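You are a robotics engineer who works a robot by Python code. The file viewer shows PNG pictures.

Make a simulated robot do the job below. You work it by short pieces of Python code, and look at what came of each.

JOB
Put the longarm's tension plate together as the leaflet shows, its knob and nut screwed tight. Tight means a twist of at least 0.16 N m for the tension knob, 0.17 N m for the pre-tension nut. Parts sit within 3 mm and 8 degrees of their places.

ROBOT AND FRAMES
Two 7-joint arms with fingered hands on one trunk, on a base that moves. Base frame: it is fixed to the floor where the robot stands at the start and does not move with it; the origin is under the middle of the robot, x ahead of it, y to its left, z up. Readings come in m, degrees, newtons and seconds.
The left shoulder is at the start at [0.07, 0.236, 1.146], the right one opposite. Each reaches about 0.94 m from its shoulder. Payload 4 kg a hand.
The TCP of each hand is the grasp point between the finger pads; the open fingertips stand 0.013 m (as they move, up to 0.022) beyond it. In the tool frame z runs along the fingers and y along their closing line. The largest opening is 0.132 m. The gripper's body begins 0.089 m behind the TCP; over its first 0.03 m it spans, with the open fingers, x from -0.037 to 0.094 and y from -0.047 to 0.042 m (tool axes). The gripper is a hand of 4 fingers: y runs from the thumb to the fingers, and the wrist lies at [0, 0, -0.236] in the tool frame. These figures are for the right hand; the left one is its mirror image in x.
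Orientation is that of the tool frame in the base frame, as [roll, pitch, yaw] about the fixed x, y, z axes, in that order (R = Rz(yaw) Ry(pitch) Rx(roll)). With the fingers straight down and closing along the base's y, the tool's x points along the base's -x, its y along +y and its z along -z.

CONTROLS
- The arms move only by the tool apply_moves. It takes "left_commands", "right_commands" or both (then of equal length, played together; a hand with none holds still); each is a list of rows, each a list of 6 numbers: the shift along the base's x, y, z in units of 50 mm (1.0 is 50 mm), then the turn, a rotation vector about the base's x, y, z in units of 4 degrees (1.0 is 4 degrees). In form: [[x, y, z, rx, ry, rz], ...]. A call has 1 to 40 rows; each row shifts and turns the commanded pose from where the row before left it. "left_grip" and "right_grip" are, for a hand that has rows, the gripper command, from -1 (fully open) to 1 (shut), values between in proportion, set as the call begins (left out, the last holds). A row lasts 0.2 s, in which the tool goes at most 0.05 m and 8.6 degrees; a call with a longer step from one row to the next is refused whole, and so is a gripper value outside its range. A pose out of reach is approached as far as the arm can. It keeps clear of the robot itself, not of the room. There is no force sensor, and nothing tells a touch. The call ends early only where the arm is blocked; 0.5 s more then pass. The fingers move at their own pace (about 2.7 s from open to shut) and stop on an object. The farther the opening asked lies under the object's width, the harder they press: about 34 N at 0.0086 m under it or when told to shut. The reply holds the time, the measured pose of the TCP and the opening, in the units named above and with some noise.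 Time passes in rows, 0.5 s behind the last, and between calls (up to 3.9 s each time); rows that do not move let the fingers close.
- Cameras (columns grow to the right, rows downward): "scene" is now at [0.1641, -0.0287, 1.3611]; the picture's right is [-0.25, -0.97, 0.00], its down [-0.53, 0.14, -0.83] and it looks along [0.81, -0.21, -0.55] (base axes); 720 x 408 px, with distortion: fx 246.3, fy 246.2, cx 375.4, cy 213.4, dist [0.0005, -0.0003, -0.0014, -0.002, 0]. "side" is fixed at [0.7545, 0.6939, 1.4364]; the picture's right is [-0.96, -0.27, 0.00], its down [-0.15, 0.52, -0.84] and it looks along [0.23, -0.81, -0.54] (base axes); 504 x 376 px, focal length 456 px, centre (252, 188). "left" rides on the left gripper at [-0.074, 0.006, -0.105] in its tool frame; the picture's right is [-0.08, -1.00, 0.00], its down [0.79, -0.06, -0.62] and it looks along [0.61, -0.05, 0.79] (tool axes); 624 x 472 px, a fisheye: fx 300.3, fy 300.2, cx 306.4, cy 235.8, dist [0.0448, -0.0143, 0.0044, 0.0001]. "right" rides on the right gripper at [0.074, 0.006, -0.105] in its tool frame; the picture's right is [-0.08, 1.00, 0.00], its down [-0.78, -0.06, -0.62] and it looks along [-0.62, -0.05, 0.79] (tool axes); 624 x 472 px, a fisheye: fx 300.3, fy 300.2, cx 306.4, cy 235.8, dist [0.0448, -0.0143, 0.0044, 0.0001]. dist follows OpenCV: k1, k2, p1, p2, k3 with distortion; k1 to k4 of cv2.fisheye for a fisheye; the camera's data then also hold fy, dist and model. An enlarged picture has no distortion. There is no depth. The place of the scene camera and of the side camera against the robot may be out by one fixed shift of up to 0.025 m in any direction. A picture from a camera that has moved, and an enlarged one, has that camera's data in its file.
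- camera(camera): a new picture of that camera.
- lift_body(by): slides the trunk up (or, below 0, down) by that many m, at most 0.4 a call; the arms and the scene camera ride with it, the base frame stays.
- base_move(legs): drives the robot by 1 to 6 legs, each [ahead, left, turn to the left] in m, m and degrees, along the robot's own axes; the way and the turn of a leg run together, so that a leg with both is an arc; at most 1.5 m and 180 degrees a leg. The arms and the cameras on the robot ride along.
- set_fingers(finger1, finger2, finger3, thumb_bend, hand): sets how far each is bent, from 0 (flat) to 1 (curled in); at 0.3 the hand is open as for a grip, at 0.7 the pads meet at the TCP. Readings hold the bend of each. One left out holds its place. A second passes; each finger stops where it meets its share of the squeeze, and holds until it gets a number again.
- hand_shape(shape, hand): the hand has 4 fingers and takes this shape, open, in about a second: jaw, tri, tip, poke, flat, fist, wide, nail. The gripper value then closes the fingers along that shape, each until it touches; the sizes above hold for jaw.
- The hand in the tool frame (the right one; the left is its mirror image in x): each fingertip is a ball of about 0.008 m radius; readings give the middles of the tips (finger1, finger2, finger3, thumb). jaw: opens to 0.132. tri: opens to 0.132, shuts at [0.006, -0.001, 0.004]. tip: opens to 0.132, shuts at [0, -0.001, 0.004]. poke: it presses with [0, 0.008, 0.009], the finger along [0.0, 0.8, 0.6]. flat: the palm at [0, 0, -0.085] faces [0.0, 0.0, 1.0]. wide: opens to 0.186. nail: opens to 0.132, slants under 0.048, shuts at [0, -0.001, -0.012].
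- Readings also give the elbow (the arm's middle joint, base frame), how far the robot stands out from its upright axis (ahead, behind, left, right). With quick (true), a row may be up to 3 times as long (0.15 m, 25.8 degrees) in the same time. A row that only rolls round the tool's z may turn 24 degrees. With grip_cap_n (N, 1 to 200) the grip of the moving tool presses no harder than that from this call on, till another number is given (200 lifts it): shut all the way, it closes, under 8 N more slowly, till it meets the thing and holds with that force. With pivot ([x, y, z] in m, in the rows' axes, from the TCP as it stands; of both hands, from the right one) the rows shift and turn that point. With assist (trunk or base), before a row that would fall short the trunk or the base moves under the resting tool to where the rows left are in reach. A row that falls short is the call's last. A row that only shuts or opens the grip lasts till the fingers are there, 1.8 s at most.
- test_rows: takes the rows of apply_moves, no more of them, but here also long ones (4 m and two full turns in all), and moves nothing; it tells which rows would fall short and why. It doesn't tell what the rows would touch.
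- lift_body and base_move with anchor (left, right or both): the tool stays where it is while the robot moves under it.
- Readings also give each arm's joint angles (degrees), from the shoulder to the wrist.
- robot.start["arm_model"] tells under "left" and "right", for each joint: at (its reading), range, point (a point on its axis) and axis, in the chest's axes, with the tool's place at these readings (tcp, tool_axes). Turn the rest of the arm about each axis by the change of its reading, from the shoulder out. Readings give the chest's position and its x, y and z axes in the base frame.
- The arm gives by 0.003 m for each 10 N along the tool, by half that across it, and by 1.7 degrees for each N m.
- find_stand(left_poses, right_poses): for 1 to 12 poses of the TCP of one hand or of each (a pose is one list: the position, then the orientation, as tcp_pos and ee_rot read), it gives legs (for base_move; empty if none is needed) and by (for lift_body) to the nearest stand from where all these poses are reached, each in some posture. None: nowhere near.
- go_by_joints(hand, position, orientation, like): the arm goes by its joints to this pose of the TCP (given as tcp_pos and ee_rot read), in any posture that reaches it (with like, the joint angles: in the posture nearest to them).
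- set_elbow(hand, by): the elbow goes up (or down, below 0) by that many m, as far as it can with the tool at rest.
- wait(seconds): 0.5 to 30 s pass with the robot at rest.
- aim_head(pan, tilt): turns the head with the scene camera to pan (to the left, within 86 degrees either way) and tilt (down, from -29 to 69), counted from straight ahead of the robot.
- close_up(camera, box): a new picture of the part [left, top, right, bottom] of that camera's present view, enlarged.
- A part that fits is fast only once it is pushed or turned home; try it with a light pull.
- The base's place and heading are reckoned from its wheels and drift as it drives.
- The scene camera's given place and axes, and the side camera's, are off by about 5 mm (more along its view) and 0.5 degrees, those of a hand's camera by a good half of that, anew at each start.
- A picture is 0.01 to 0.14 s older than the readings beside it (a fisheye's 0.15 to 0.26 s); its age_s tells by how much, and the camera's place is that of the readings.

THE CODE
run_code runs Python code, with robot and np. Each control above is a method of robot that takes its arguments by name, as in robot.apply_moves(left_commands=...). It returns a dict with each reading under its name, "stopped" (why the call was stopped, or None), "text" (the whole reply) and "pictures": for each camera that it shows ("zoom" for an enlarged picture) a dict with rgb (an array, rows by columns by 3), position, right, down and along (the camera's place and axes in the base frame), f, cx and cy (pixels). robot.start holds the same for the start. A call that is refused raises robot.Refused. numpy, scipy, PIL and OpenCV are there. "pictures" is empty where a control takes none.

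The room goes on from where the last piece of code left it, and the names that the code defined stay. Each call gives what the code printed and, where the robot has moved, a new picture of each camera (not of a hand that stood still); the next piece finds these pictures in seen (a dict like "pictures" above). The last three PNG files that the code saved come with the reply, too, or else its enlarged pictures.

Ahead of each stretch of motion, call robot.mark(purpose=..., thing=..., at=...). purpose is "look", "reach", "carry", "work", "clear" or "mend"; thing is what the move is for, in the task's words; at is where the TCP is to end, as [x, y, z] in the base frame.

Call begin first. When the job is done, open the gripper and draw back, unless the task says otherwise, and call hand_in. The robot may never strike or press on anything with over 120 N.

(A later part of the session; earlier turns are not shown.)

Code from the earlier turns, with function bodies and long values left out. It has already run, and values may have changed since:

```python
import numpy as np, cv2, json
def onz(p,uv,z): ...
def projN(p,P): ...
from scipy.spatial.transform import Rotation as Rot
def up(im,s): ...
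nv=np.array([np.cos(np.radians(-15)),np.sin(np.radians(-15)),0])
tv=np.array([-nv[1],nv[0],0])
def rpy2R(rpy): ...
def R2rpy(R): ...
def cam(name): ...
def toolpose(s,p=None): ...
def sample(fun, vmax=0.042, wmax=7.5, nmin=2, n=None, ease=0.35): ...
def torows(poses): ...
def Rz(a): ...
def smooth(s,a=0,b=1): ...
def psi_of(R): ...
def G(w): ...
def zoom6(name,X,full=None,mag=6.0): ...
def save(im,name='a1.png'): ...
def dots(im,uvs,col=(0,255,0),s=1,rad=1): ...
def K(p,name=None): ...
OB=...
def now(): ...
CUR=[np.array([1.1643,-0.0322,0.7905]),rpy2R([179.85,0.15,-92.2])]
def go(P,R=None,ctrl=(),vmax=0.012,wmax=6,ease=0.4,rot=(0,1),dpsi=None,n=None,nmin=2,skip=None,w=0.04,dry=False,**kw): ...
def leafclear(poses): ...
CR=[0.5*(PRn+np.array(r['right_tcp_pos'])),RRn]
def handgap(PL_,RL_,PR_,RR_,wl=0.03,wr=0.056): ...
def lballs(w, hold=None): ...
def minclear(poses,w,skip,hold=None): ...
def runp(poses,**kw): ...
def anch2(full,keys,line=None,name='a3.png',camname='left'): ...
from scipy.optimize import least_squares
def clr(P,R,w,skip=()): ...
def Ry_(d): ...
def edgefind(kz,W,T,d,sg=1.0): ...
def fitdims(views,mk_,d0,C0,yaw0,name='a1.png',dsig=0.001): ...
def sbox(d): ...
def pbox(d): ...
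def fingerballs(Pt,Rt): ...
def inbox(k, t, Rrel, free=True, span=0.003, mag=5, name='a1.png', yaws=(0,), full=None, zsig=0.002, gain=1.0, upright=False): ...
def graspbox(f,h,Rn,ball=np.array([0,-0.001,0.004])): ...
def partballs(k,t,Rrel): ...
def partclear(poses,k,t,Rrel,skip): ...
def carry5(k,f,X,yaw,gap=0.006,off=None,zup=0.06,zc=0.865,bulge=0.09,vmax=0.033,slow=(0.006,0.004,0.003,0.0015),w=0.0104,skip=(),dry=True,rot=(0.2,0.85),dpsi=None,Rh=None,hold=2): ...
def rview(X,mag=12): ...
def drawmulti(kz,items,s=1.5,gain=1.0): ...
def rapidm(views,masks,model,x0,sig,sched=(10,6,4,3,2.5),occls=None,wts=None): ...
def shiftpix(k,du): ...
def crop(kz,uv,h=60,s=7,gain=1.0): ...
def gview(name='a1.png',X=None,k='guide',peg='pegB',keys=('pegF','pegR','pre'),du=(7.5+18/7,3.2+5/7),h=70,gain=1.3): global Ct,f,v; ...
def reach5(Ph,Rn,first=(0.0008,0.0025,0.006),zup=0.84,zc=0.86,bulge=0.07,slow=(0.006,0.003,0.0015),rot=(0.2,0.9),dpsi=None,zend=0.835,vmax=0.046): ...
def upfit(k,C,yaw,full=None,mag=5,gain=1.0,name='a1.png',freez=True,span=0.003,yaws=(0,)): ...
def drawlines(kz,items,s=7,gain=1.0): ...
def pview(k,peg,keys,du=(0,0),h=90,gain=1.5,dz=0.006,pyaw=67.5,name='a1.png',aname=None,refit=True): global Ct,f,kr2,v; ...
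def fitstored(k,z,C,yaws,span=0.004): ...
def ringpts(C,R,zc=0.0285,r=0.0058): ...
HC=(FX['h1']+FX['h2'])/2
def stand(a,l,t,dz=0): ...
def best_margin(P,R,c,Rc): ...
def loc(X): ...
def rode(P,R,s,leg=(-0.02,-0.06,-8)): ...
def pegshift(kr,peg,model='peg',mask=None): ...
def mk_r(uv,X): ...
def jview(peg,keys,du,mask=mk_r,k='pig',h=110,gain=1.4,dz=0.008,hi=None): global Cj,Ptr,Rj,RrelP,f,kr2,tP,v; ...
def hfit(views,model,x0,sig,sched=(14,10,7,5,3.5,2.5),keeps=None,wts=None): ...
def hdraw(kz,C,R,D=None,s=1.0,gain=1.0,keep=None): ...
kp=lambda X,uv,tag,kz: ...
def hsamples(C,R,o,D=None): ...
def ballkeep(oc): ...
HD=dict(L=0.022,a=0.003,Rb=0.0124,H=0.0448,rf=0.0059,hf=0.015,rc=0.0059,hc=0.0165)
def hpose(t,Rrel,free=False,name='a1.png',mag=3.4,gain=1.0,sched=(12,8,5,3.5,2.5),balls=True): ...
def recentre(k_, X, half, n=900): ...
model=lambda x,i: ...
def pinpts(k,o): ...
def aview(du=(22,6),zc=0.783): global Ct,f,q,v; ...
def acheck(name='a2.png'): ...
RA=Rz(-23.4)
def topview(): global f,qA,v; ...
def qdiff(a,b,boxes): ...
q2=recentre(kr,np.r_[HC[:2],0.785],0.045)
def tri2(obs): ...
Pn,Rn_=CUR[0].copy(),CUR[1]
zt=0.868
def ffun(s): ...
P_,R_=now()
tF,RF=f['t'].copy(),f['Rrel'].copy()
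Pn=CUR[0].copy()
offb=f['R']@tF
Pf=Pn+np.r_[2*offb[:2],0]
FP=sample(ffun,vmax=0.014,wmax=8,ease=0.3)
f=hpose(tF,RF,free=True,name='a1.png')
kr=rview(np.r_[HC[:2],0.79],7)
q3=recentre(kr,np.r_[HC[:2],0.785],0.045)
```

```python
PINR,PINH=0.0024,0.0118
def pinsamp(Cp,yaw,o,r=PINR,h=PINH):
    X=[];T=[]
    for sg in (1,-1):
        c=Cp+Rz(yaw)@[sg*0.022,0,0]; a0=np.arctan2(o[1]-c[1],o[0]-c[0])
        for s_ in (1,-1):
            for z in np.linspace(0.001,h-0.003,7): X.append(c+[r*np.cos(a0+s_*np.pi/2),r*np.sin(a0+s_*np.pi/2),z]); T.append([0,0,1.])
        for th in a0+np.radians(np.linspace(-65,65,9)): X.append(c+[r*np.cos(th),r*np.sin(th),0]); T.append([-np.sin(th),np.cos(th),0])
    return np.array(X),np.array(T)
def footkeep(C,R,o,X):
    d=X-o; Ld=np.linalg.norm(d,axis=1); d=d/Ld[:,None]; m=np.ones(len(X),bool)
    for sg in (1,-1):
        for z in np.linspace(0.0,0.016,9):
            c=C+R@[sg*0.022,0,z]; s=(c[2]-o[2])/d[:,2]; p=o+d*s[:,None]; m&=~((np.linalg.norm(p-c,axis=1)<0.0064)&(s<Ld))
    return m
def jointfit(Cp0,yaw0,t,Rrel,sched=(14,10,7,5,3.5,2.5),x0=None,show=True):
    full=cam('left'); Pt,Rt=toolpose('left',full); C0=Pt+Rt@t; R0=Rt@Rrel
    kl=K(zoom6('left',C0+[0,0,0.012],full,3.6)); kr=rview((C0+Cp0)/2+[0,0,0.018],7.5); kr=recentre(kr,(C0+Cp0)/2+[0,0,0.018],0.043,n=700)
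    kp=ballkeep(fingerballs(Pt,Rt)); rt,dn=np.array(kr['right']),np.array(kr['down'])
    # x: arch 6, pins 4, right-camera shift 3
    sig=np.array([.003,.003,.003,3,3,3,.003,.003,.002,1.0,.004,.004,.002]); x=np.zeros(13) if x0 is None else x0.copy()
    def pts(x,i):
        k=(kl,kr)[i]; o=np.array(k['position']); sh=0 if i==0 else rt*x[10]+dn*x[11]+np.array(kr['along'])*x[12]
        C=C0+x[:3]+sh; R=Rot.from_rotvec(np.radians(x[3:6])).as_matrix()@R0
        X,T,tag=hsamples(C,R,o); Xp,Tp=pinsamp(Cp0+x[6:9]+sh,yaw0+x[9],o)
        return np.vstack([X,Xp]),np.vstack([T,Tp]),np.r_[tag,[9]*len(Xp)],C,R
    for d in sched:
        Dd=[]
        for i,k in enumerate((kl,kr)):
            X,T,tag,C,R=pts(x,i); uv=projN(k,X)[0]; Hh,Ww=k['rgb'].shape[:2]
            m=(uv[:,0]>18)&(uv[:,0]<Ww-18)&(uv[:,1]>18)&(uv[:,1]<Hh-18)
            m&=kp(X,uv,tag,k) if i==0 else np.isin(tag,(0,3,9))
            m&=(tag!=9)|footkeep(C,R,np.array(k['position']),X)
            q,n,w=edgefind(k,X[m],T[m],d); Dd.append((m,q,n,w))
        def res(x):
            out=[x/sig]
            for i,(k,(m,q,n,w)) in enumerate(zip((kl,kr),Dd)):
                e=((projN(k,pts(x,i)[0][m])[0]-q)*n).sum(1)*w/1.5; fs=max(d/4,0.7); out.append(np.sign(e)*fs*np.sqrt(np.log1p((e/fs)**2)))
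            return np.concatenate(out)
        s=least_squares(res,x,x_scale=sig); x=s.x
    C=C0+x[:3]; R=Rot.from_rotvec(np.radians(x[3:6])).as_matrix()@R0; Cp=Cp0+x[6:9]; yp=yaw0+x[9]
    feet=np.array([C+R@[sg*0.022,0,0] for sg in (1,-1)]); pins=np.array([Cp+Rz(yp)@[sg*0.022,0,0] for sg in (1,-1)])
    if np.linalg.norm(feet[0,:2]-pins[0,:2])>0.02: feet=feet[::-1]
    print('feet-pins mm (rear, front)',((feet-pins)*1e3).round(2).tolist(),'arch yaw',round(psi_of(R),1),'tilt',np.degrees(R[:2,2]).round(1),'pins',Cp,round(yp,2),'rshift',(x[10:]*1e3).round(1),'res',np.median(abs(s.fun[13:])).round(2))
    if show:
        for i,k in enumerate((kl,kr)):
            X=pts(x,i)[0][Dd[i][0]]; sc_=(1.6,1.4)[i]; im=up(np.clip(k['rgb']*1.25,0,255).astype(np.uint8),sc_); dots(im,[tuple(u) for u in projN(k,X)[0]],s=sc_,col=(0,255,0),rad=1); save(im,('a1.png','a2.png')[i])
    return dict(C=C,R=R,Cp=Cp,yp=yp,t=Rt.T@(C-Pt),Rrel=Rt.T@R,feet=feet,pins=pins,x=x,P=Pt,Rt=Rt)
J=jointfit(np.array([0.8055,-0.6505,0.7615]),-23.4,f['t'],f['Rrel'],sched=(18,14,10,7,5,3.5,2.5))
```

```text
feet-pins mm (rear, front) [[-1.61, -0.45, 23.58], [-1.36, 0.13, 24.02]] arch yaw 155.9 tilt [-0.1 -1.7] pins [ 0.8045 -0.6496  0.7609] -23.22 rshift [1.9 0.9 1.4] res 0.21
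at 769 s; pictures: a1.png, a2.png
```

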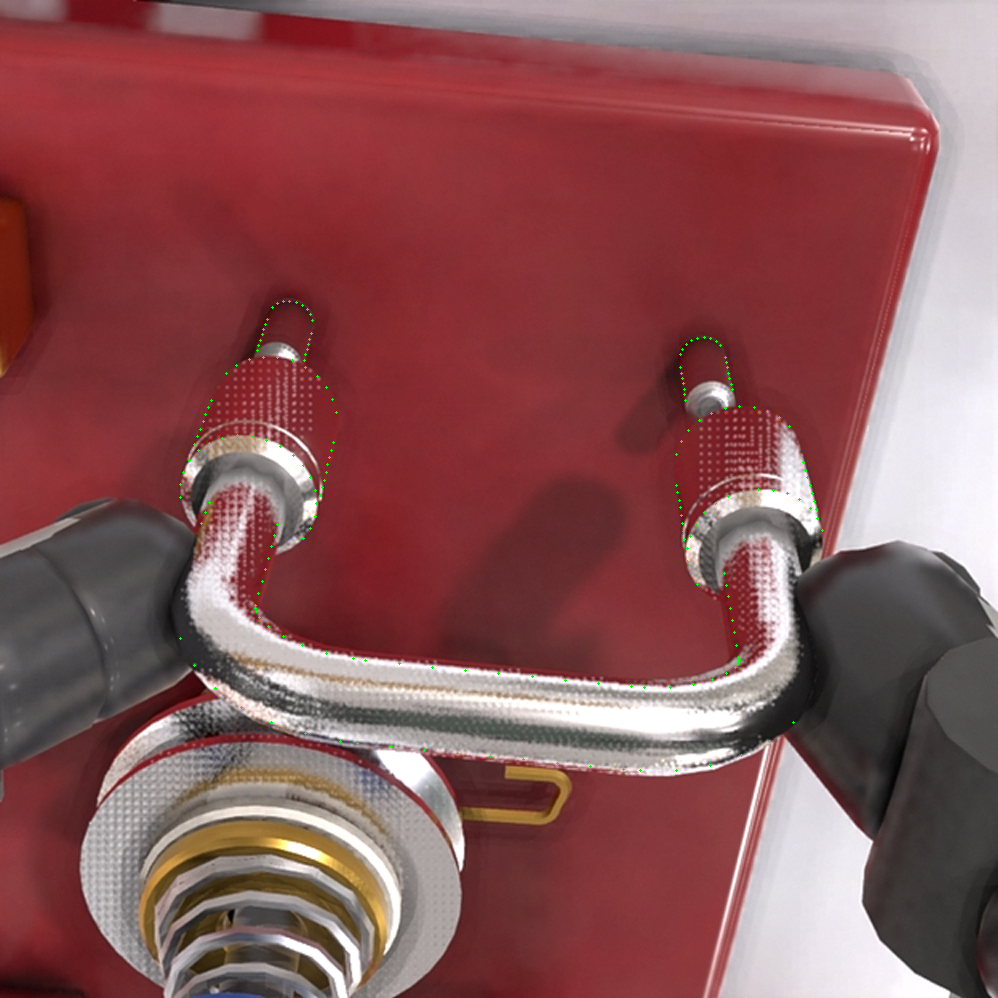

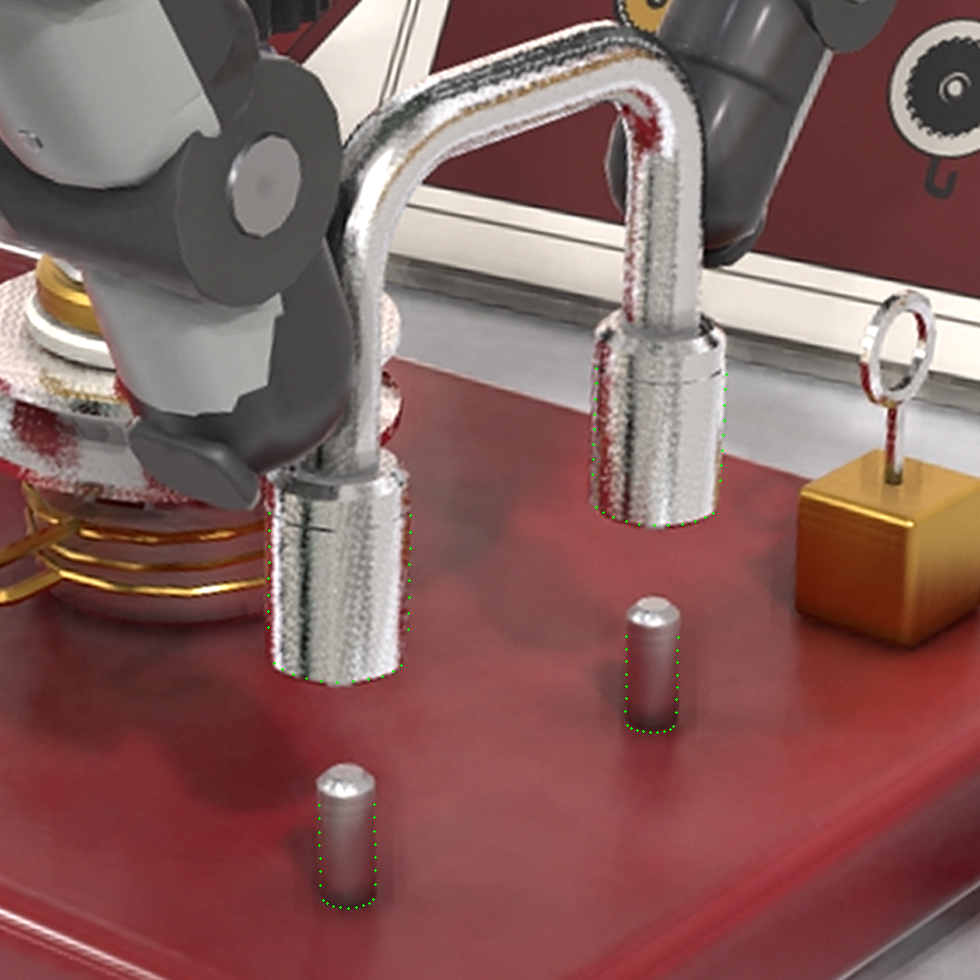

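```python
def archmove(J,h,gain=1.0,tilt=1.0):
    Rt=Rz(J['yp']+(180 if abs(psi_of(J['R']))>90 else 0)); rv=Rot.from_matrix(Rt@J['R'].T).as_rotvec()*np.array([tilt,tilt,1.0]); dR=Rot.from_rotvec(rv).as_matrix()
    Ct=J['Cp']+[0,0,h]; Ct[:2]=J['C'][:2]+gain*(Ct[:2]-J['C'][:2])
    Pnew=Ct+dR@(J['P']-J['C'])
    return CUR[0]+(Pnew-J['P']),dR@CUR[1]
Pt_,Rt_=archmove(J,0.0145,tilt=0.9); print(Pt_-CUR[0],R2rpy(Rt_),clr(Pt_-[0,0,0.016],Rt_,0.046,('h1','h2')))
r=go(Pt_,Rt_,vmax=0.005,hold=1)
J=jointfit(J['Cp'],J['yp'],J['t'],J['Rrel'],x0=np.r_[np.zeros(10),J['x'][10:]],sched=(18,14,10,7,5,3.5,2.5))
```

```text
[ 0.0015  0.001  -0.0094] [177.1971   1.452   67.3347] ((0.0033, 'pigR'), np.float64(0.06))
rows 5 t 770.5 stopped None P [ 0.8076 -0.6462  0.8068] err mm [ 0.02 -0.94 -0.38] rpy [177.58   1.51  67.69] w 0.0357 tips [-0.0005, 0.0248, 0.0047] [0.0002, -0.0269, 0.0029] q [121.3, -13.9, -127.1, 100.6, -40.6, 19.7, -155.5]
feet-pins mm (rear, front) [[2.34, 1.39, 13.97], [2.39, 1.52, 14.17]] arch yaw 156.8 tilt [ 0.2 -0.3] pins [ 0.8045 -0.649   0.7602] -23.05 rshift [ 2.5  0.1 -0. ] res 0.11
at 771 s; pictures: scene, left, side, a1.png, a2.png
```

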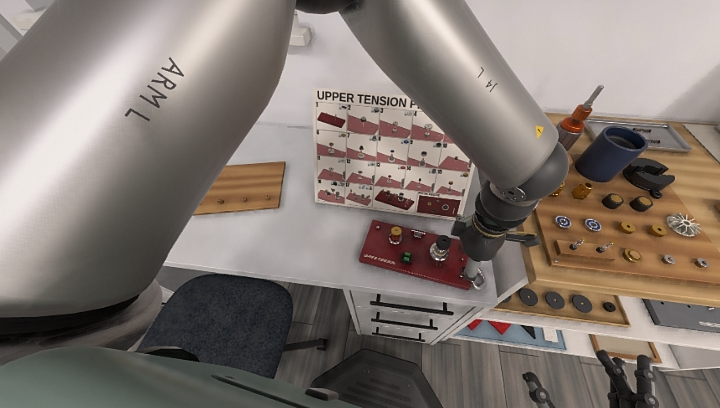

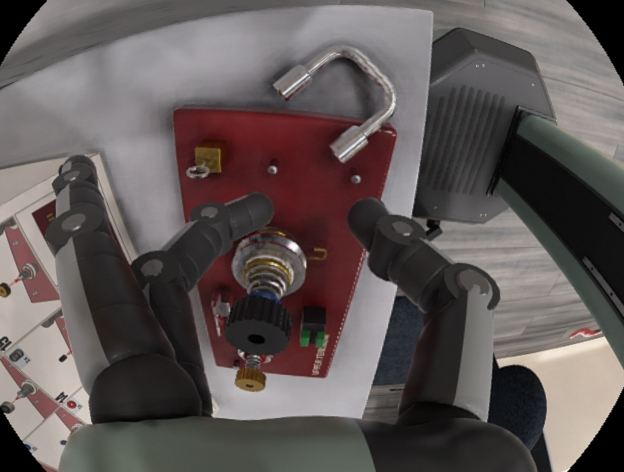

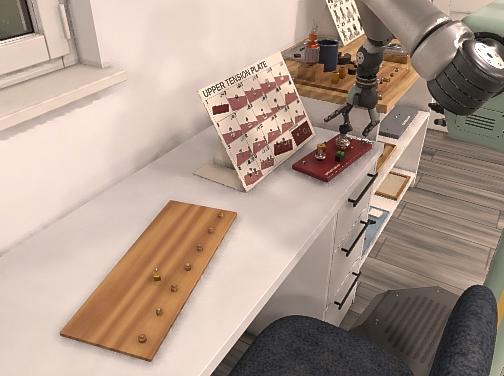

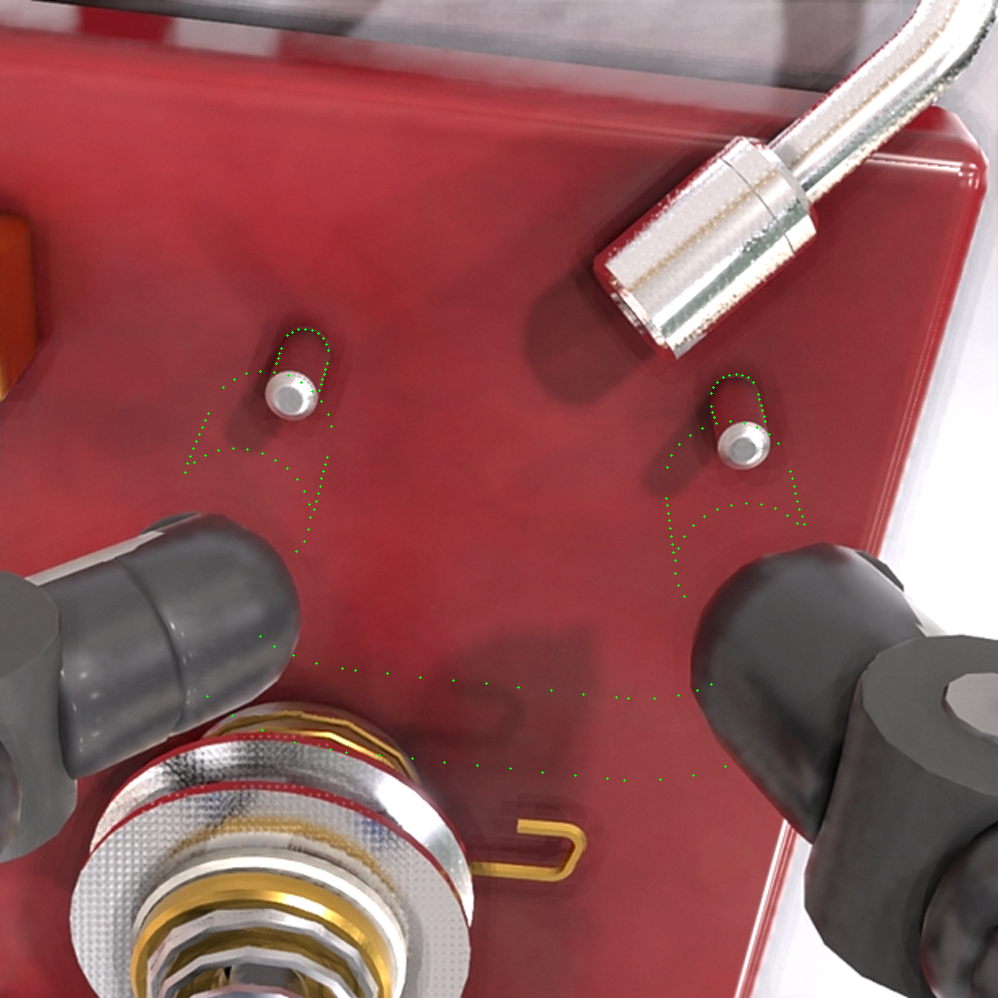

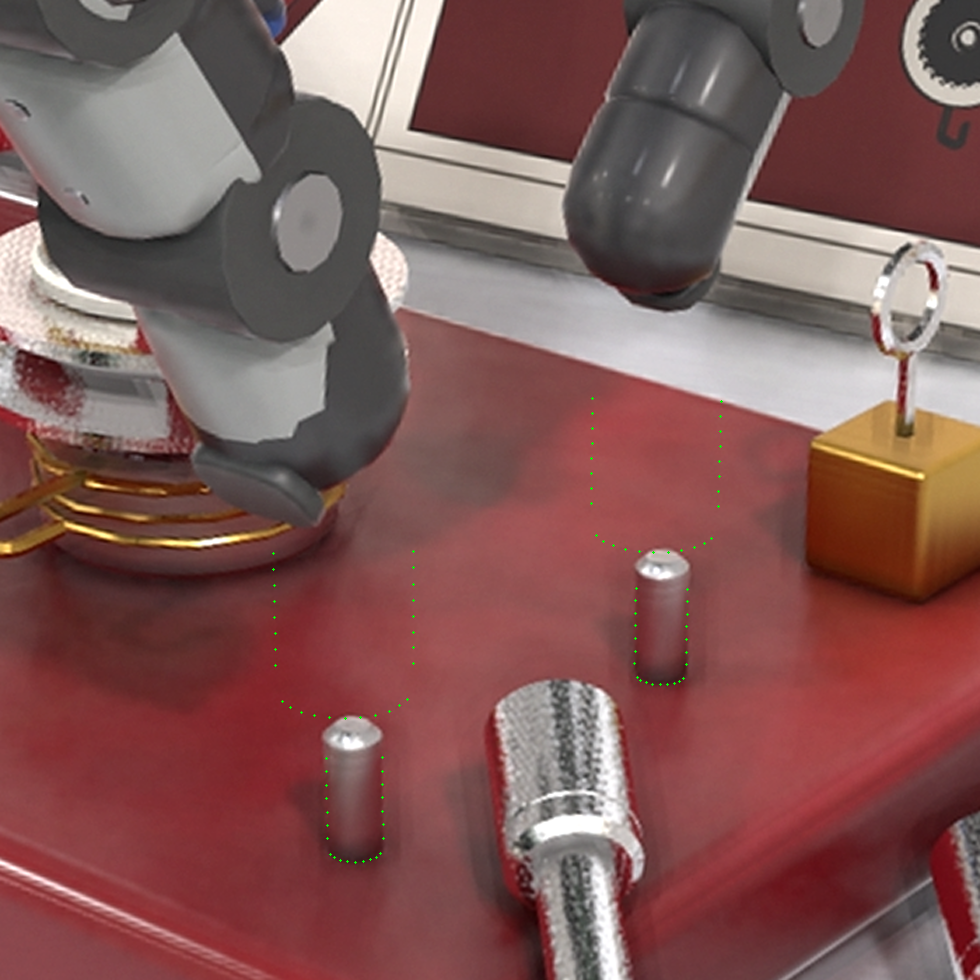

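```python
fl=cam('left'); Kfl=K(fl,'left')
X=onz(Kfl,(340,95),0.755); print(X)
kl=K(zoom6('left',X,fl,3.2)); save(up(kl['rgb'],1.6),'a1.png')
kr=rview(X,5); qq=recentre(kr,X,0.07); save(np.clip(qq['rgb']*1.2,0,255).astype(np.uint8),'a2.png')
zs=zoom6('scene',X,None,6); save(up(zs['rgb'],1.6),'a3.png')
```

```text
[ 0.781  -0.6822  0.755 ]
at 771 s; pictures: a1.png, a2.png, a3.png
```

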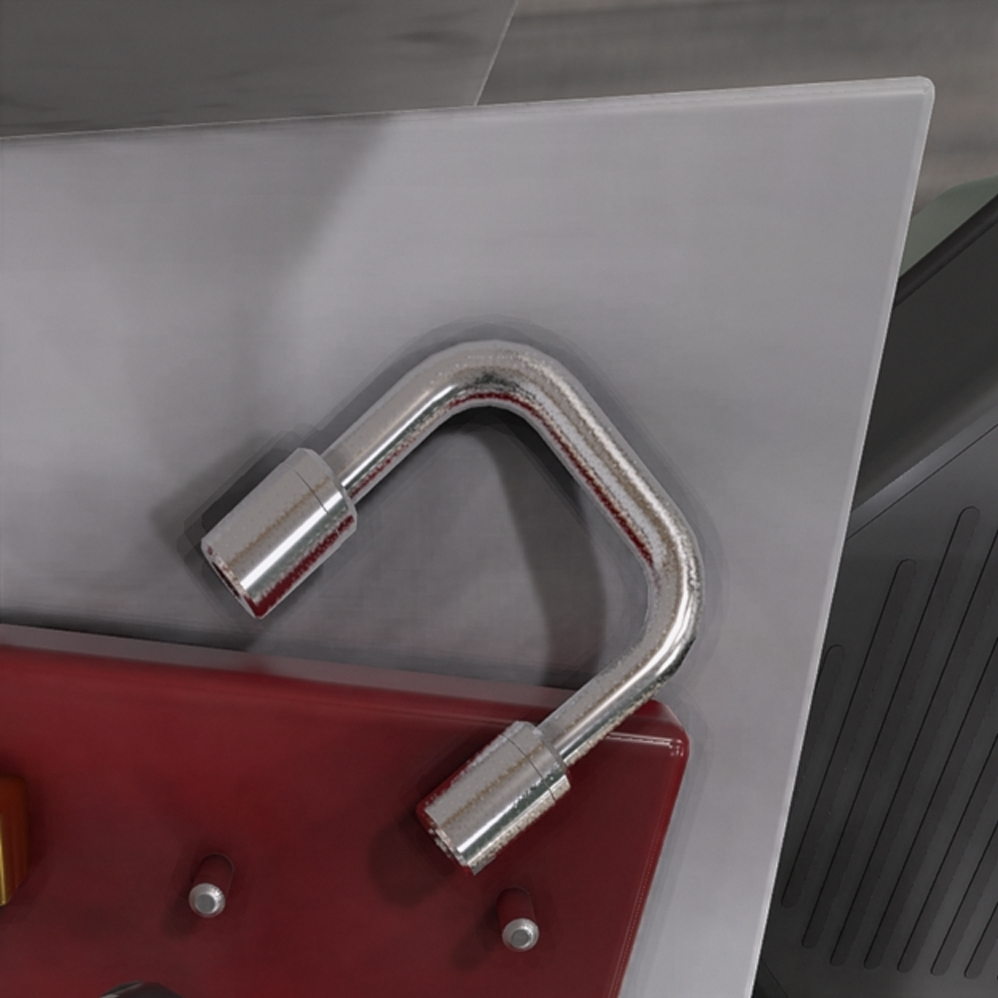

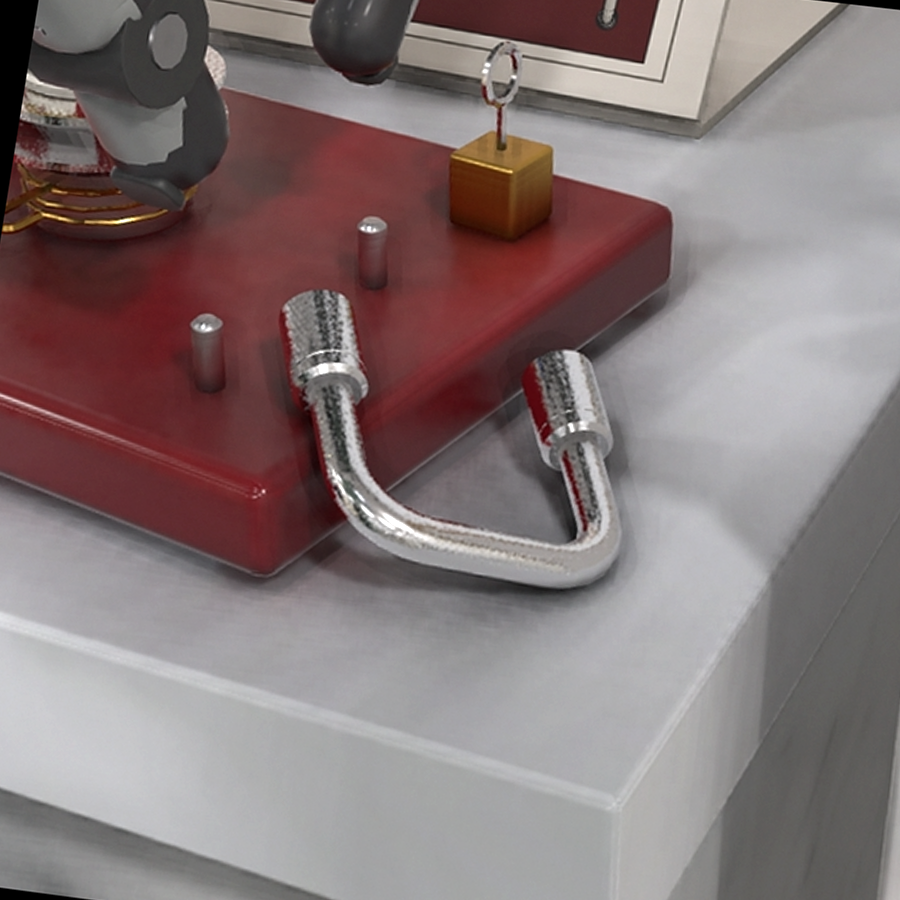

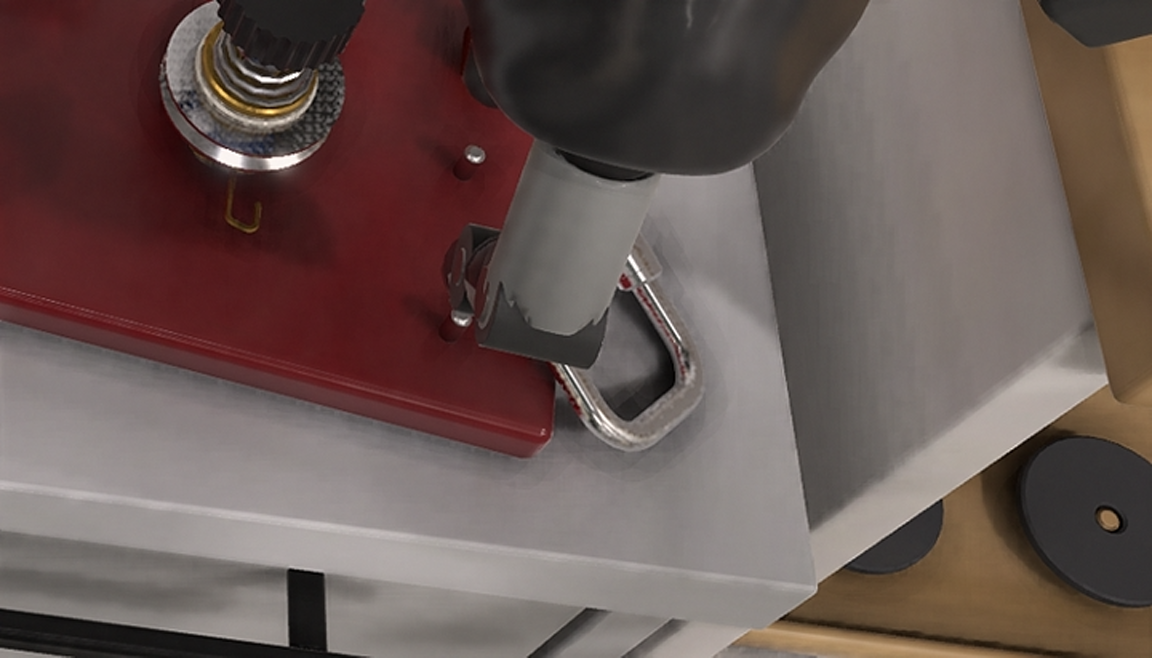

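```python
ks=K(zs); kzl=kl
# hand-picked points: foot bottom centres, collar centres, in left (x1.6) and right (recentred) views
pts_={'footF_bot':[(448,838),(314,312)],'footF_top':[(545,752),(331,385)],'footR_bot':[(230,582),(553,372)],'footR_top':[(330,482),(577,443)],'pinF':[(520,934),(207,322)],'pinR':[(206,899),(372,224)],'platecorner':[(680,745),(258,490)],'deskcorner':[(928,82),(617,803)]}
W={}
for k_,(a,b) in pts_.items():
    W[k_],e=tri2([(kzl,(a[0]/1.6,a[1]/1.6)),(qq,b)]); print(k_,W[k_],e)
ex=W['footR_top']+W['footR_bot']-W['footF_top']-W['footF_bot']; ex/=np.linalg.norm(ex)
ez=W['footR_top']-W['footR_bot']+W['footF_top']-W['footF_bot']; ez-=ex*(ez@ex); ez/=np.linalg.norm(ez)
Rl=np.c_[ex,np.cross(ez,ex),ez]; Cl=(W['footF_bot']+W['footR_bot'])/2
print(Cl,Rl)
rt,dn=np.array(qq['right']),np.array(qq['down'])
def model(x,i):
    sh=0 if i==0 else (rt*x[6]+dn*x[7] if i==1 else np.array(ks['right'])*x[8]+np.array(ks['down'])*x[9])
    return Cl+x[:3]+sh,Rot.from_rotvec(np.radians(x[3:6])).as_matrix()@Rl,HD
kp0=lambda X,uv,tag,kz:np.isin(tag,(0,1,2,4))
x,e=hfit([kzl,qq],model,np.zeros(10),[.003,.003,.003,5,5,5,.002,.002,.003,.003],sched=(16,12,10,7,5,3.5,2.5),keeps=[kp0,kp0])
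CL,RL,_=model(x,0); print(x,e,CL,RL)
save(hdraw(kzl,CL,RL,s=1.6,gain=1.2,keep=kp0),'a1.png'); save(hdraw(qq,*model(x,1)[:2],gain=1.2,keep=kp0),'a2.png')
for nme,p in dict(footR0=[0.022,0,0],footR1=[0.022,0,0.0165],legR=[0.022,0,0.0324],bendR=[0.0184,0,0.0412],bar=[0,0,0.0448],bendF=[-0.0184,0,0.0412],legF=[-0.022,0,0.0324],footF1=[-0.022,0,0.0165],footF0=[-0.022,0,0]).items():
    p=CL+RL@p; print(nme,p,'nv,tv',round(p@nv,4),round(p@tv,4))
```

```text
footF_bot [ 0.7906 -0.6579  0.7722] [0.0007, 0.0007]
footF_top [ 0.7761 -0.6638  0.7676] [0.0009, 0.0009]
footR_bot [ 0.8102 -0.693   0.7546] [0.0009, 0.0009]
footR_top [ 0.7946 -0.6994  0.7506] [0.0009, 0.0009]
pinF [ 0.7845 -0.642   0.7722] [0.001, 0.001]
pinR [ 0.8244 -0.6593  0.7723] [0.0009, 0.0009]
platecorner [ 0.758  -0.6567  0.7589] [0.0011, 0.0011]
deskcorner [ 0.719  -0.7157  0.7398] [0.0013, 0.0013]
[ 0.8004 -0.6754  0.7634] [[ 0.436  -0.0609 -0.8979]
 [-0.8082 -0.4653 -0.3609]
 [-0.3958  0.8831 -0.2521]]
[ 0.0003  0.0014 -0.0014 -0.7767 -1.2677 -0.9175  0.0026  0.0002  0.      0.    ] 0.23235144648115258 [ 0.8008 -0.674   0.7619] [[ 0.4315 -0.0879 -0.8978]
 [-0.8204 -0.4521 -0.3501]
 [-0.3751  0.8876 -0.2672]]
footR0 [ 0.8103 -0.6921  0.7537] nv,tv 0.9618 -0.4588
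footR1 [ 0.7954 -0.6979  0.7493] nv,tv 0.949 -0.4682
legR [ 0.7812 -0.7034  0.745 ] nv,tv 0.9366 -0.4773
bendR [ 0.7717 -0.7036  0.744 ] nv,tv 0.9275 -0.4799
bar [ 0.7605 -0.6897  0.75  ] nv,tv 0.9131 -0.4694
bendF [ 0.7558 -0.6734  0.7578] nv,tv 0.9044 -0.4548
legF [ 0.7622 -0.6673  0.7615] nv,tv 0.9089 -0.4473
footF1 [ 0.7765 -0.6618  0.7658] nv,tv 0.9213 -0.4383
footF0 [ 0.7913 -0.656   0.7702] nv,tv 0.9341 -0.4289
at 771 s; pictures: a1.png, a2.png
```

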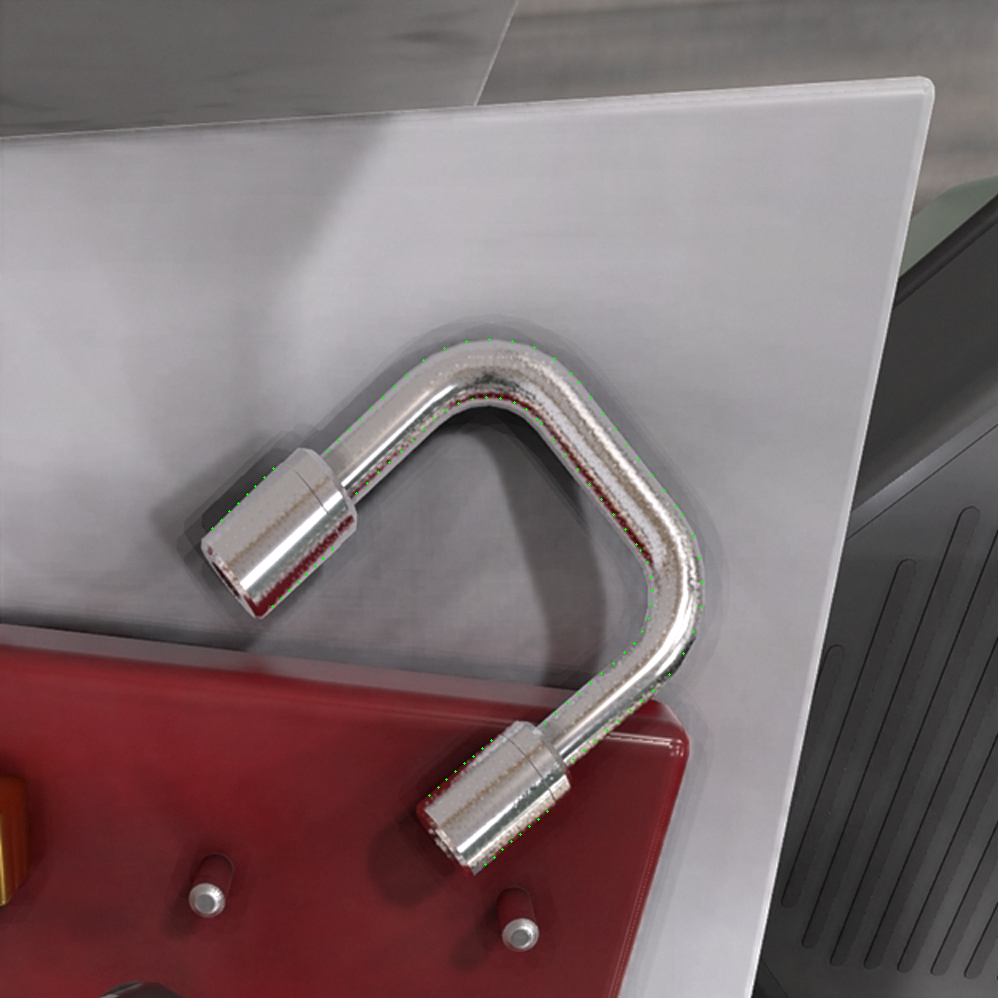

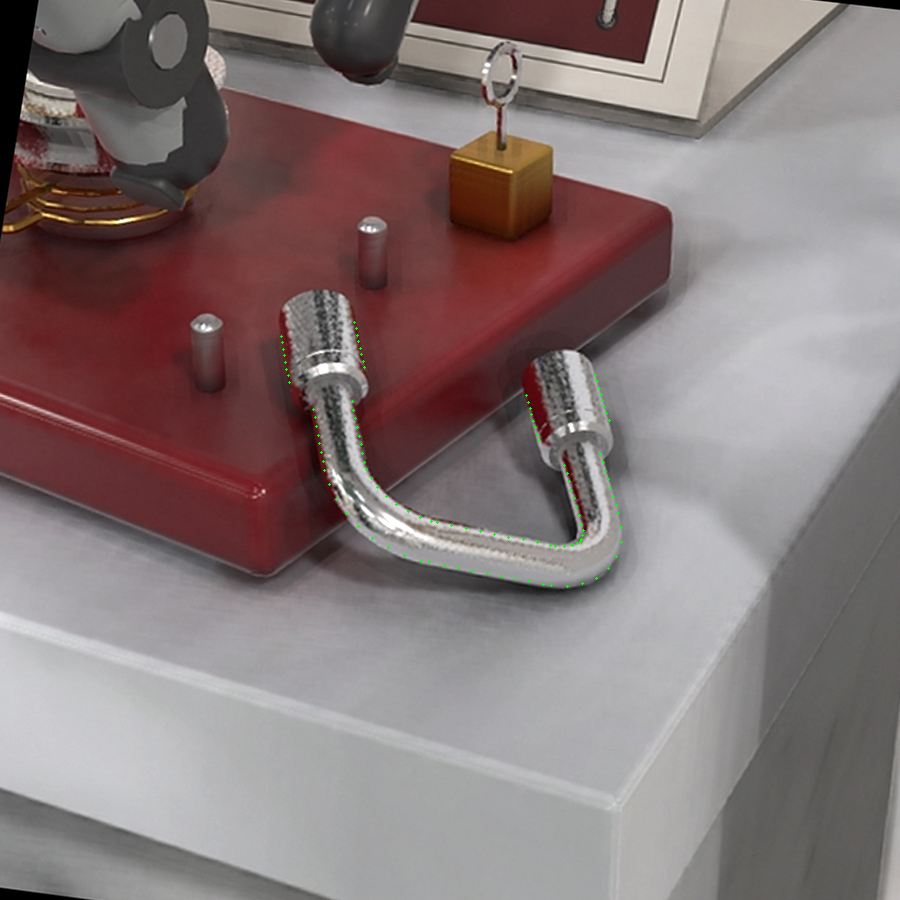

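```python
def archpts(C,R,step=0.002):
    L,Rb,H=HD['L'],HD['Rb'],HD['H']; out=[]
    for sg in (1,-1):
        for z in np.arange(0.003,0.0136,step): out.append([sg*L,0,z,0.0062])
        for z in np.arange(0.0165,H-Rb,step): out.append([sg*L,0,z,0.003])
        for th in np.radians(np.arange(0,90,9)): out.append([sg*(L-Rb+Rb*np.cos(th)),0,H-Rb+Rb*np.sin(th),0.003])
    for x_ in np.arange(-(L-Rb),L-Rb+1e-6,step): out.append([x_,0,H,0.003])
    out=np.array(out); return np.c_[C+out[:,:3]@R.T,out[:,3]]
PC0=np.array([0.758,-0.6567])+np.array([-0.0012,-0.0005]); pb=np.array([np.cos(np.radians(-23.2)),np.sin(np.radians(-23.2))]); pl=np.array([-pb[1],pb[0]])
def hballs(w):
    B=lballs(w); ex=[[sx*0.018,sy*0.022,-0.108,0.022] for sx in (1,-1) for sy in (1,-1)]+[[0,0,-0.19,0.045],[0,0,-0.24,0.06]]
    return np.vstack([B,ex])
def clear2(P,R,w,A=None):
    B=hballs(w); X=P+B[:,:3]@R.T; r_=B[:,3]; o={}
    u=(X[:,:2]-PC0)@pb; v=(X[:,:2]-PC0)@pl
    o['plate']=(np.sqrt(np.maximum(abs(u-0.066)-0.066,0)**2+np.maximum(abs(v-0.135)-0.135,0)**2+np.maximum(X[:,2]-0.761,0)**2)-r_).min()
    o['desk']=(np.sqrt(np.maximum(0.877-X@nv,0)**2+np.maximum(-0.507-X@tv,0)**2+np.maximum(X[:,2]-0.7405,0)**2)-r_).min()
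    o['bench']=(np.sqrt(np.maximum(0.895-X@nv,0)**2+np.maximum(X@tv+0.528,0)**2+np.maximum(X[:,2]-0.866,0)**2)-r_).min()
    o['parts']=min((np.hypot(np.maximum(np.hypot(X[:,0]-x,X[:,1]-y)-rr,0),np.maximum(X[:,2]-zt_,0))-r_).min() for k,cs in OB.items() for x,y,rr,zt_ in cs)
    if A is not None: o['arch']=(np.linalg.norm(X[:,None]-A[None,:,:3],axis=2)-r_[:,None]-A[None,:,3]).min()
    o['rhand']=handgap(P,R,CR[0],CR[1],wr=0.11)
    return {k:round(float(v)*1e3,1) for k,v in o.items()}
AL=archpts(CL,RL)
print(CR[0],R2rpy(CR[1]))
for th in (10,20,30,40):
    t_=np.radians(th); Tb=CL+RL@[-0.0096-0.0124*np.sin(t_),0,0.0324+0.0124*np.cos(t_)]; tg=RL@[np.cos(t_),0,np.sin(t_)]
    u=np.array([tg[1],-tg[0],0]); u/=np.linalg.norm(u); psi=(np.degrees(np.arctan2(u[1],u[0]))+90)%360
    for dpsi in (0,-8):
      for lean in (0,8):
        uu=Rz(dpsi)@u
        R=Rot.from_rotvec(uu*np.radians(lean)).as_matrix()@rpy2R([180,0,psi+dpsi])
        if (-R[:,2])@tv<-1e-6: R=Rot.from_rotvec(-uu*np.radians(lean)).as_matrix()@rpy2R([180,0,psi+dpsi])
        for w in (0.016,0.02):
            Bm=np.r_[Tb[:2],0.7408+0.0095]; P=Bm-R@[0,-0.0015,0.0047]
            c=[clear2(P+[0,0,dz],R,w,AL) for dz in (0,0.004,0.008,0.012)]
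            print(th,'h',round((Tb[2]-0.741)*1e3,1),'psi',round(psi+dpsi),lean,w,{k:min(ci[k] for ci in c) for k in c[0]})
```

```text
solution.py:74: UserWarning: Gimbal lock detected. Setting third angle to zero since it is not possible to uniquely determine all angles.
[ 0.5807 -0.7189  0.86  ] [-175.1  -90.     0. ]
10 h 13.4 psi 287 0 0.016 {'plate': -2.3, 'desk': 0.0, 'bench': 15.6, 'parts': 15.3, 'arch': -4.8, 'rhand': 89.4}
10 h 13.4 psi 287 0 0.02 {'plate': -3.6, 'desk': 0.0, 'bench': 15.6, 'parts': 14.6, 'arch': -5.0, 'rhand': 89.4}
10 h 13.4 psi 287 8 0.016 {'plate': -3.6, 'desk': 0.0, 'bench': 27.2, 'parts': 11.3, 'arch': -7.6, 'rhand': 89.2}
10 h 13.4 psi 287 8 0.02 {'plate': -4.8, 'desk': 0.0, 'bench': 27.2, 'parts': 10.8, 'arch': -7.8, 'rhand': 89.2}
10 h 13.4 psi 279 0 0.016 {'plate': 0.1, 'desk': 0.0, 'bench': 13.3, 'parts': 19.2, 'arch': -1.4, 'rhand': 86.8}
10 h 13.4 psi 279 0 0.02 {'plate': -0.9, 'desk': 0.0, 'bench': 13.3, 'parts': 18.9, 'arch': -1.3, 'rhand': 86.8}
10 h 13.4 psi 279 8 0.016 {'plate': -1.6, 'desk': 0.0, 'bench': 30.7, 'parts': 15.4, 'arch': -4.3, 'rhand': 87.7}
10 h 13.4 psi 279 8 0.02 {'plate': -2.5, 'desk': 0.0, 'bench': 30.7, 'parts': 15.2, 'arch': -4.2, 'rhand': 87.7}
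20 h 14.4 psi 276 0 0.016 {'plate': -0.5, 'desk': 0.0, 'bench': 14.0, 'parts': 18.8, 'arch': -2.0, 'rhand': 86.1}
20 h 14.4 psi 276 0 0.02 {'plate': -1.5, 'desk': 0.0, 'bench': 14.0, 'parts': 18.5, 'arch': -1.8, 'rhand': 86.1}
20 h 14.4 psi 276 8 0.016 {'plate': -2.1, 'desk': 0.0, 'bench': 31.8, 'parts': 15.1, 'arch': -4.9, 'rhand': 87.5}
20 h 14.4 psi 276 8 0.02 {'plate': -2.9, 'desk': 0.0, 'bench': 31.8, 'parts': 14.9, 'arch': -4.7, 'rhand': 87.5}
20 h 14.4 psi 268 0 0.016 {'plate': 2.2, 'desk': 0.0, 'bench': 12.6, 'parts': 22.9, 'arch': 1.2, 'rhand': 87.9}
20 h 14.4 psi 268 0 0.02 {'plate': 1.4, 'desk': 0.0, 'bench': 12.6, 'parts': 22.7, 'arch': 1.9, 'rhand': 87.9}
20 h 14.4 psi 268 8 0.016 {'plate': 0.4, 'desk': 0.0, 'bench': 30.9, 'parts': 19.2, 'arch': -1.4, 'rhand': 90.3}
20 h 14.4 psi 268 8 0.02 {'plate': -0.3, 'desk': 0.0, 'bench': 30.9, 'parts': 19.2, 'arch': -1.0, 'rhand': 90.3}
30 h 15.3 psi 265 0 0.016 {'plate': 1.5, 'desk': 0.0, 'bench': 13.7, 'parts': 22.4, 'arch': 0.2, 'rhand': 89.5}
30 h 15.3 psi 265 0 0.02 {'plate': 0.9, 'desk': 0.0, 'bench': 13.7, 'parts': 22.4, 'arch': 1.1, 'rhand': 89.5}
30 h 15.3 psi 265 8 0.016 {'plate': -0.2, 'desk': 0.0, 'bench': 32.3, 'parts': 18.9, 'arch': -1.8, 'rhand': 89.2}
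30 h 15.3 psi 265 8 0.02 {'plate': -0.7, 'desk': 0.0, 'bench': 32.3, 'parts': 19.0, 'arch': -1.3, 'rhand': 89.2}
30 h 15.3 psi 257 0 0.016 {'plate': 4.4, 'desk': 0.0, 'bench': 13.3, 'parts': 26.1, 'arch': 1.3, 'rhand': 87.6}
30 h 15.3 psi 257 0 0.02 {'plate': 4.1, 'desk': 0.0, 'bench': 13.3, 'parts': 26.3, 'arch': 2.9, 'rhand': 87.6}
30 h 15.3 psi 257 8 0.016 {'plate': 2.7, 'desk': 0.0, 'bench': 32.1, 'parts': 23.0, 'arch': 1.4, 'rhand': 85.9}
30 h 15.3 psi 257 8 0.02 {'plate': 2.4, 'desk': 0.0, 'bench': 32.1, 'parts': 23.4, 'arch': 2.4, 'rhand': 85.9}
40 h 16.3 psi 254 0 0.016 {'plate': 3.8, 'desk': 0.0, 'bench': 14.8, 'parts': 25.7, 'arch': 1.3, 'rhand': 86.5}
40 h 16.3 psi 254 0 0.02 {'plate': 3.5, 'desk': 0.0, 'bench': 14.8, 'parts': 26.0, 'arch': 2.5, 'rhand': 86.5}
40 h 16.3 psi 254 8 0.016 {'plate': 2.2, 'desk': 0.0, 'bench': 33.8, 'parts': 22.7, 'arch': 1.3, 'rhand': 85.4}
40 h 16.3 psi 254 8 0.02 {'plate': 1.9, 'desk': 0.0, 'bench': 33.8, 'parts': 23.1, 'arch': 2.2, 'rhand': 85.4}
40 h 16.3 psi 246 0 0.016 {'plate': 6.7, 'desk': 0.0, 'bench': 15.5, 'parts': 29.3, 'arch': 0.2, 'rhand': 86.3}
40 h 16.3 psi 246 0 0.02 {'plate': 6.7, 'desk': 0.0, 'bench': 15.5, 'parts': 29.6, 'arch': 1.4, 'rhand': 86.3}
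40 h 16.3 psi 246 8 0.016 {'plate': 5.2, 'desk': 0.0, 'bench': 34.3, 'parts': 26.4, 'arch': 0.3, 'rhand': 86.3}
40 h 16.3 psi 246 8 0.02 {'plate': 5.2, 'desk': 0.0, 'bench': 34.3, 'parts': 27.0, 'arch': 1.5, 'rhand': 86.3}
at 771 s; pictures: none, as the robot has not moved
```

```python
def bendgrasp(CL,RL,th=38,lean=3,dpsi=-1,zd=0.7408):
    t_=np.radians(th); Tb=CL+RL@[-0.0096-0.0124*np.sin(t_),0,0.0324+0.0124*np.cos(t_)]; tg=RL@[np.cos(t_),0,np.sin(t_)]
    u=np.array([tg[1],-tg[0],0]); u/=np.linalg.norm(u); u=Rz(dpsi)@u; psi=(np.degrees(np.arctan2(u[1],u[0]))+90)%360
    R=Rot.from_rotvec(u*np.radians(lean)).as_matrix()@rpy2R([180,0,psi])
    if (-R[:,2])@tv<0: R=Rot.from_rotvec(-u*np.radians(lean)).as_matrix()@rpy2R([180,0,psi])
    return np.r_[Tb[:2],zd+0.0100]-R@[0,-0.0015,0.0047],R,psi
PG,RG,psiG=bendgrasp(CL,RL); print(PG,psiG,R2rpy(RG),clear2(PG,RG,0.022,AL))
Ph=PG+[0,0,0.024]-np.array([0.0008,-0.0022,0]); Pa,Ra=CUR[0].copy(),CUR[1]; dps=(psiG-psi_of(Ra))%360
rv=Rot.from_matrix((Rz(dps)@Ra).T@RG).as_rotvec()
def ffun(s):
    z=Pa[2]+(0.864-Pa[2])*smooth(s,0,0.24)+(Ph[2]-0.864)*smooth(s,0.55,1.0)
    u=smooth(s,0.04,0.88); m=smooth(s,0.15,0.85)
    return np.r_[Pa[:2]+(Ph[:2]-Pa[:2])*m,z],Rz(dps*u)@Ra@Rot.from_rotvec(rv*u).as_matrix()
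FP=sample(ffun,vmax=0.02,wmax=8.3,ease=0.4)
cs=[clear2(P,R,0.036 if i<len(FP)*0.8 else 0.022,AL) for i,(P,R) in enumerate(FP)]
print(len(FP),{k:min(c[k] for c in cs) for k in cs[0]},leafclear(FP)); print([c['parts'] for c in cs])
print(robot.test_rows(left_commands=torows(FP))['text'][:200])
```

```text
[ 0.7541 -0.674   0.7555] 255.13930475055278 [ 180.       -3.     -104.8607] {'plate': 2.7, 'desk': 0.5, 'bench': 21.9, 'parts': 24.9, 'arch': 4.1, 'rhand': 93.2}
28 {'plate': 9.0, 'desk': 24.5, 'bench': 40.4, 'parts': 16.0, 'arch': 4.0, 'rhand': 59.2} 0.068
[16.0, 20.6, 26.9, 25.2, 27.6, 26.3, 21.9, 19.9, 19.6, 19.6, 19.6, 19.1, 18.8, 18.7, 22.0, 29.7, 40.0, 51.5, 63.5, 75.3, 75.4, 72.8, 68.6, 58.3, 47.3, 33.6, 26.4, 25.1]
every row is in reach
left fingertips at the last pose, as now bent (base frame): [[0.661, -0.626, 0.789], [0.729, -0.668, 0.775], [0.649, -0.67, 0.792], [0.779, -0.681, 0.777]]
at 771 s; pictures: scene, side
```

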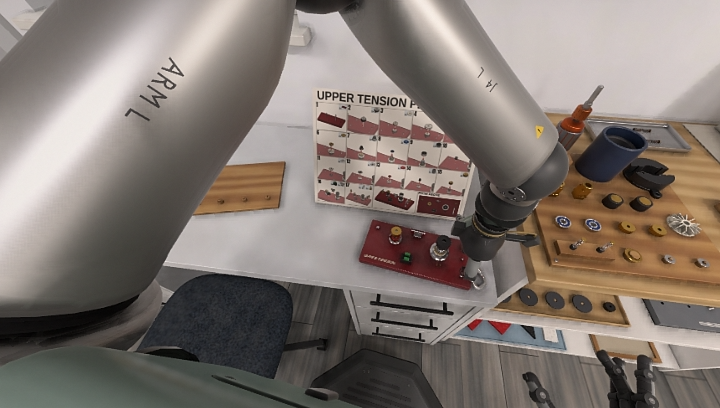

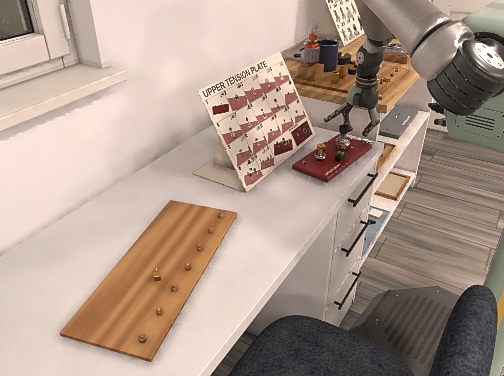

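```python
Ph=PG+[0,0,0.030]-np.array([0.0008,-0.0022,0])
FP=sample(ffun,vmax=0.02,wmax=8.3,ease=0.4)
robot.mark(purpose='mend',thing='arch guide: pick it up from the desk by its bend',at=[float(a) for a in PG])
r=runp(FP,grip=G(0.022),cap=4,hold=1)
def lyingfit(C0,R0,mag=3.6,name='a1.png',sched=(18,14,10,7,5,3.5,2.5),right=True,sigr=2.0,half=0.05):
    full=cam('left'); Pt,Rt=toolpose('left',full); Cc=C0+R0@[0,0,0.024]
    kl=K(zoom6('left',Cc,full,mag)); kb=ballkeep(fingerballs(Pt,Rt)); kp=lambda X,uv,tag,kz:kb(X,uv,tag,kz)&np.isin(tag,(0,1,2,4))
    model=lambda x,i:(C0+x[:3],Rot.from_rotvec(np.radians(x[3:6])).as_matrix()@R0,HD)
    x,e=hfit([kl],model,np.zeros(6),[.003,.003,.002,sigr,sigr,sigr],sched=sched,keeps=[kp]); C,R,_=model(x,0)
    print('shift',(x[:3]*1e3).round(2),x[3:].round(2),'res',round(e,2))
    im=hdraw(kl,C,R,s=1.6,gain=1.1,keep=kp); save(im,name)
    q=None
    if right:
        q=recentre(rview(Cc,6),Cc,half); save(hdraw(q,C,R,gain=1.2),'a2.png')
    return dict(C=C,R=R,P=Pt,Rt=Rt,kl=kl,q=q,full=full)
LF=lyingfit(CL,RL)
v=anch2(LF['full'],('knobtop',),None,name=None); print(v)
```

```text
rows 28 t 776.4 stopped None P [ 0.7528 -0.6713  0.7856] err mm [-0.43  0.55  0.08] rpy [-179.68   -2.94 -104.56] w 0.0206 tips [0.0, 0.0194, 0.0058] [0.0004, -0.0217, 0.004] q [98.7, -11.5, -106.8, 94.0, -68.3, 5.7, 23.6]
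shift [-1.16 -2.05 -0.79] [ 0.4  -1.66 -0.92] res 0.23
anchor [0.26 0.03 0.41] [-0. -0.  0.] res [0.]
[ 0.0003  0.      0.0004 -0.     -0.      0.    ]
at 776 s; pictures: scene, left, side, a1.png, a2.png
```

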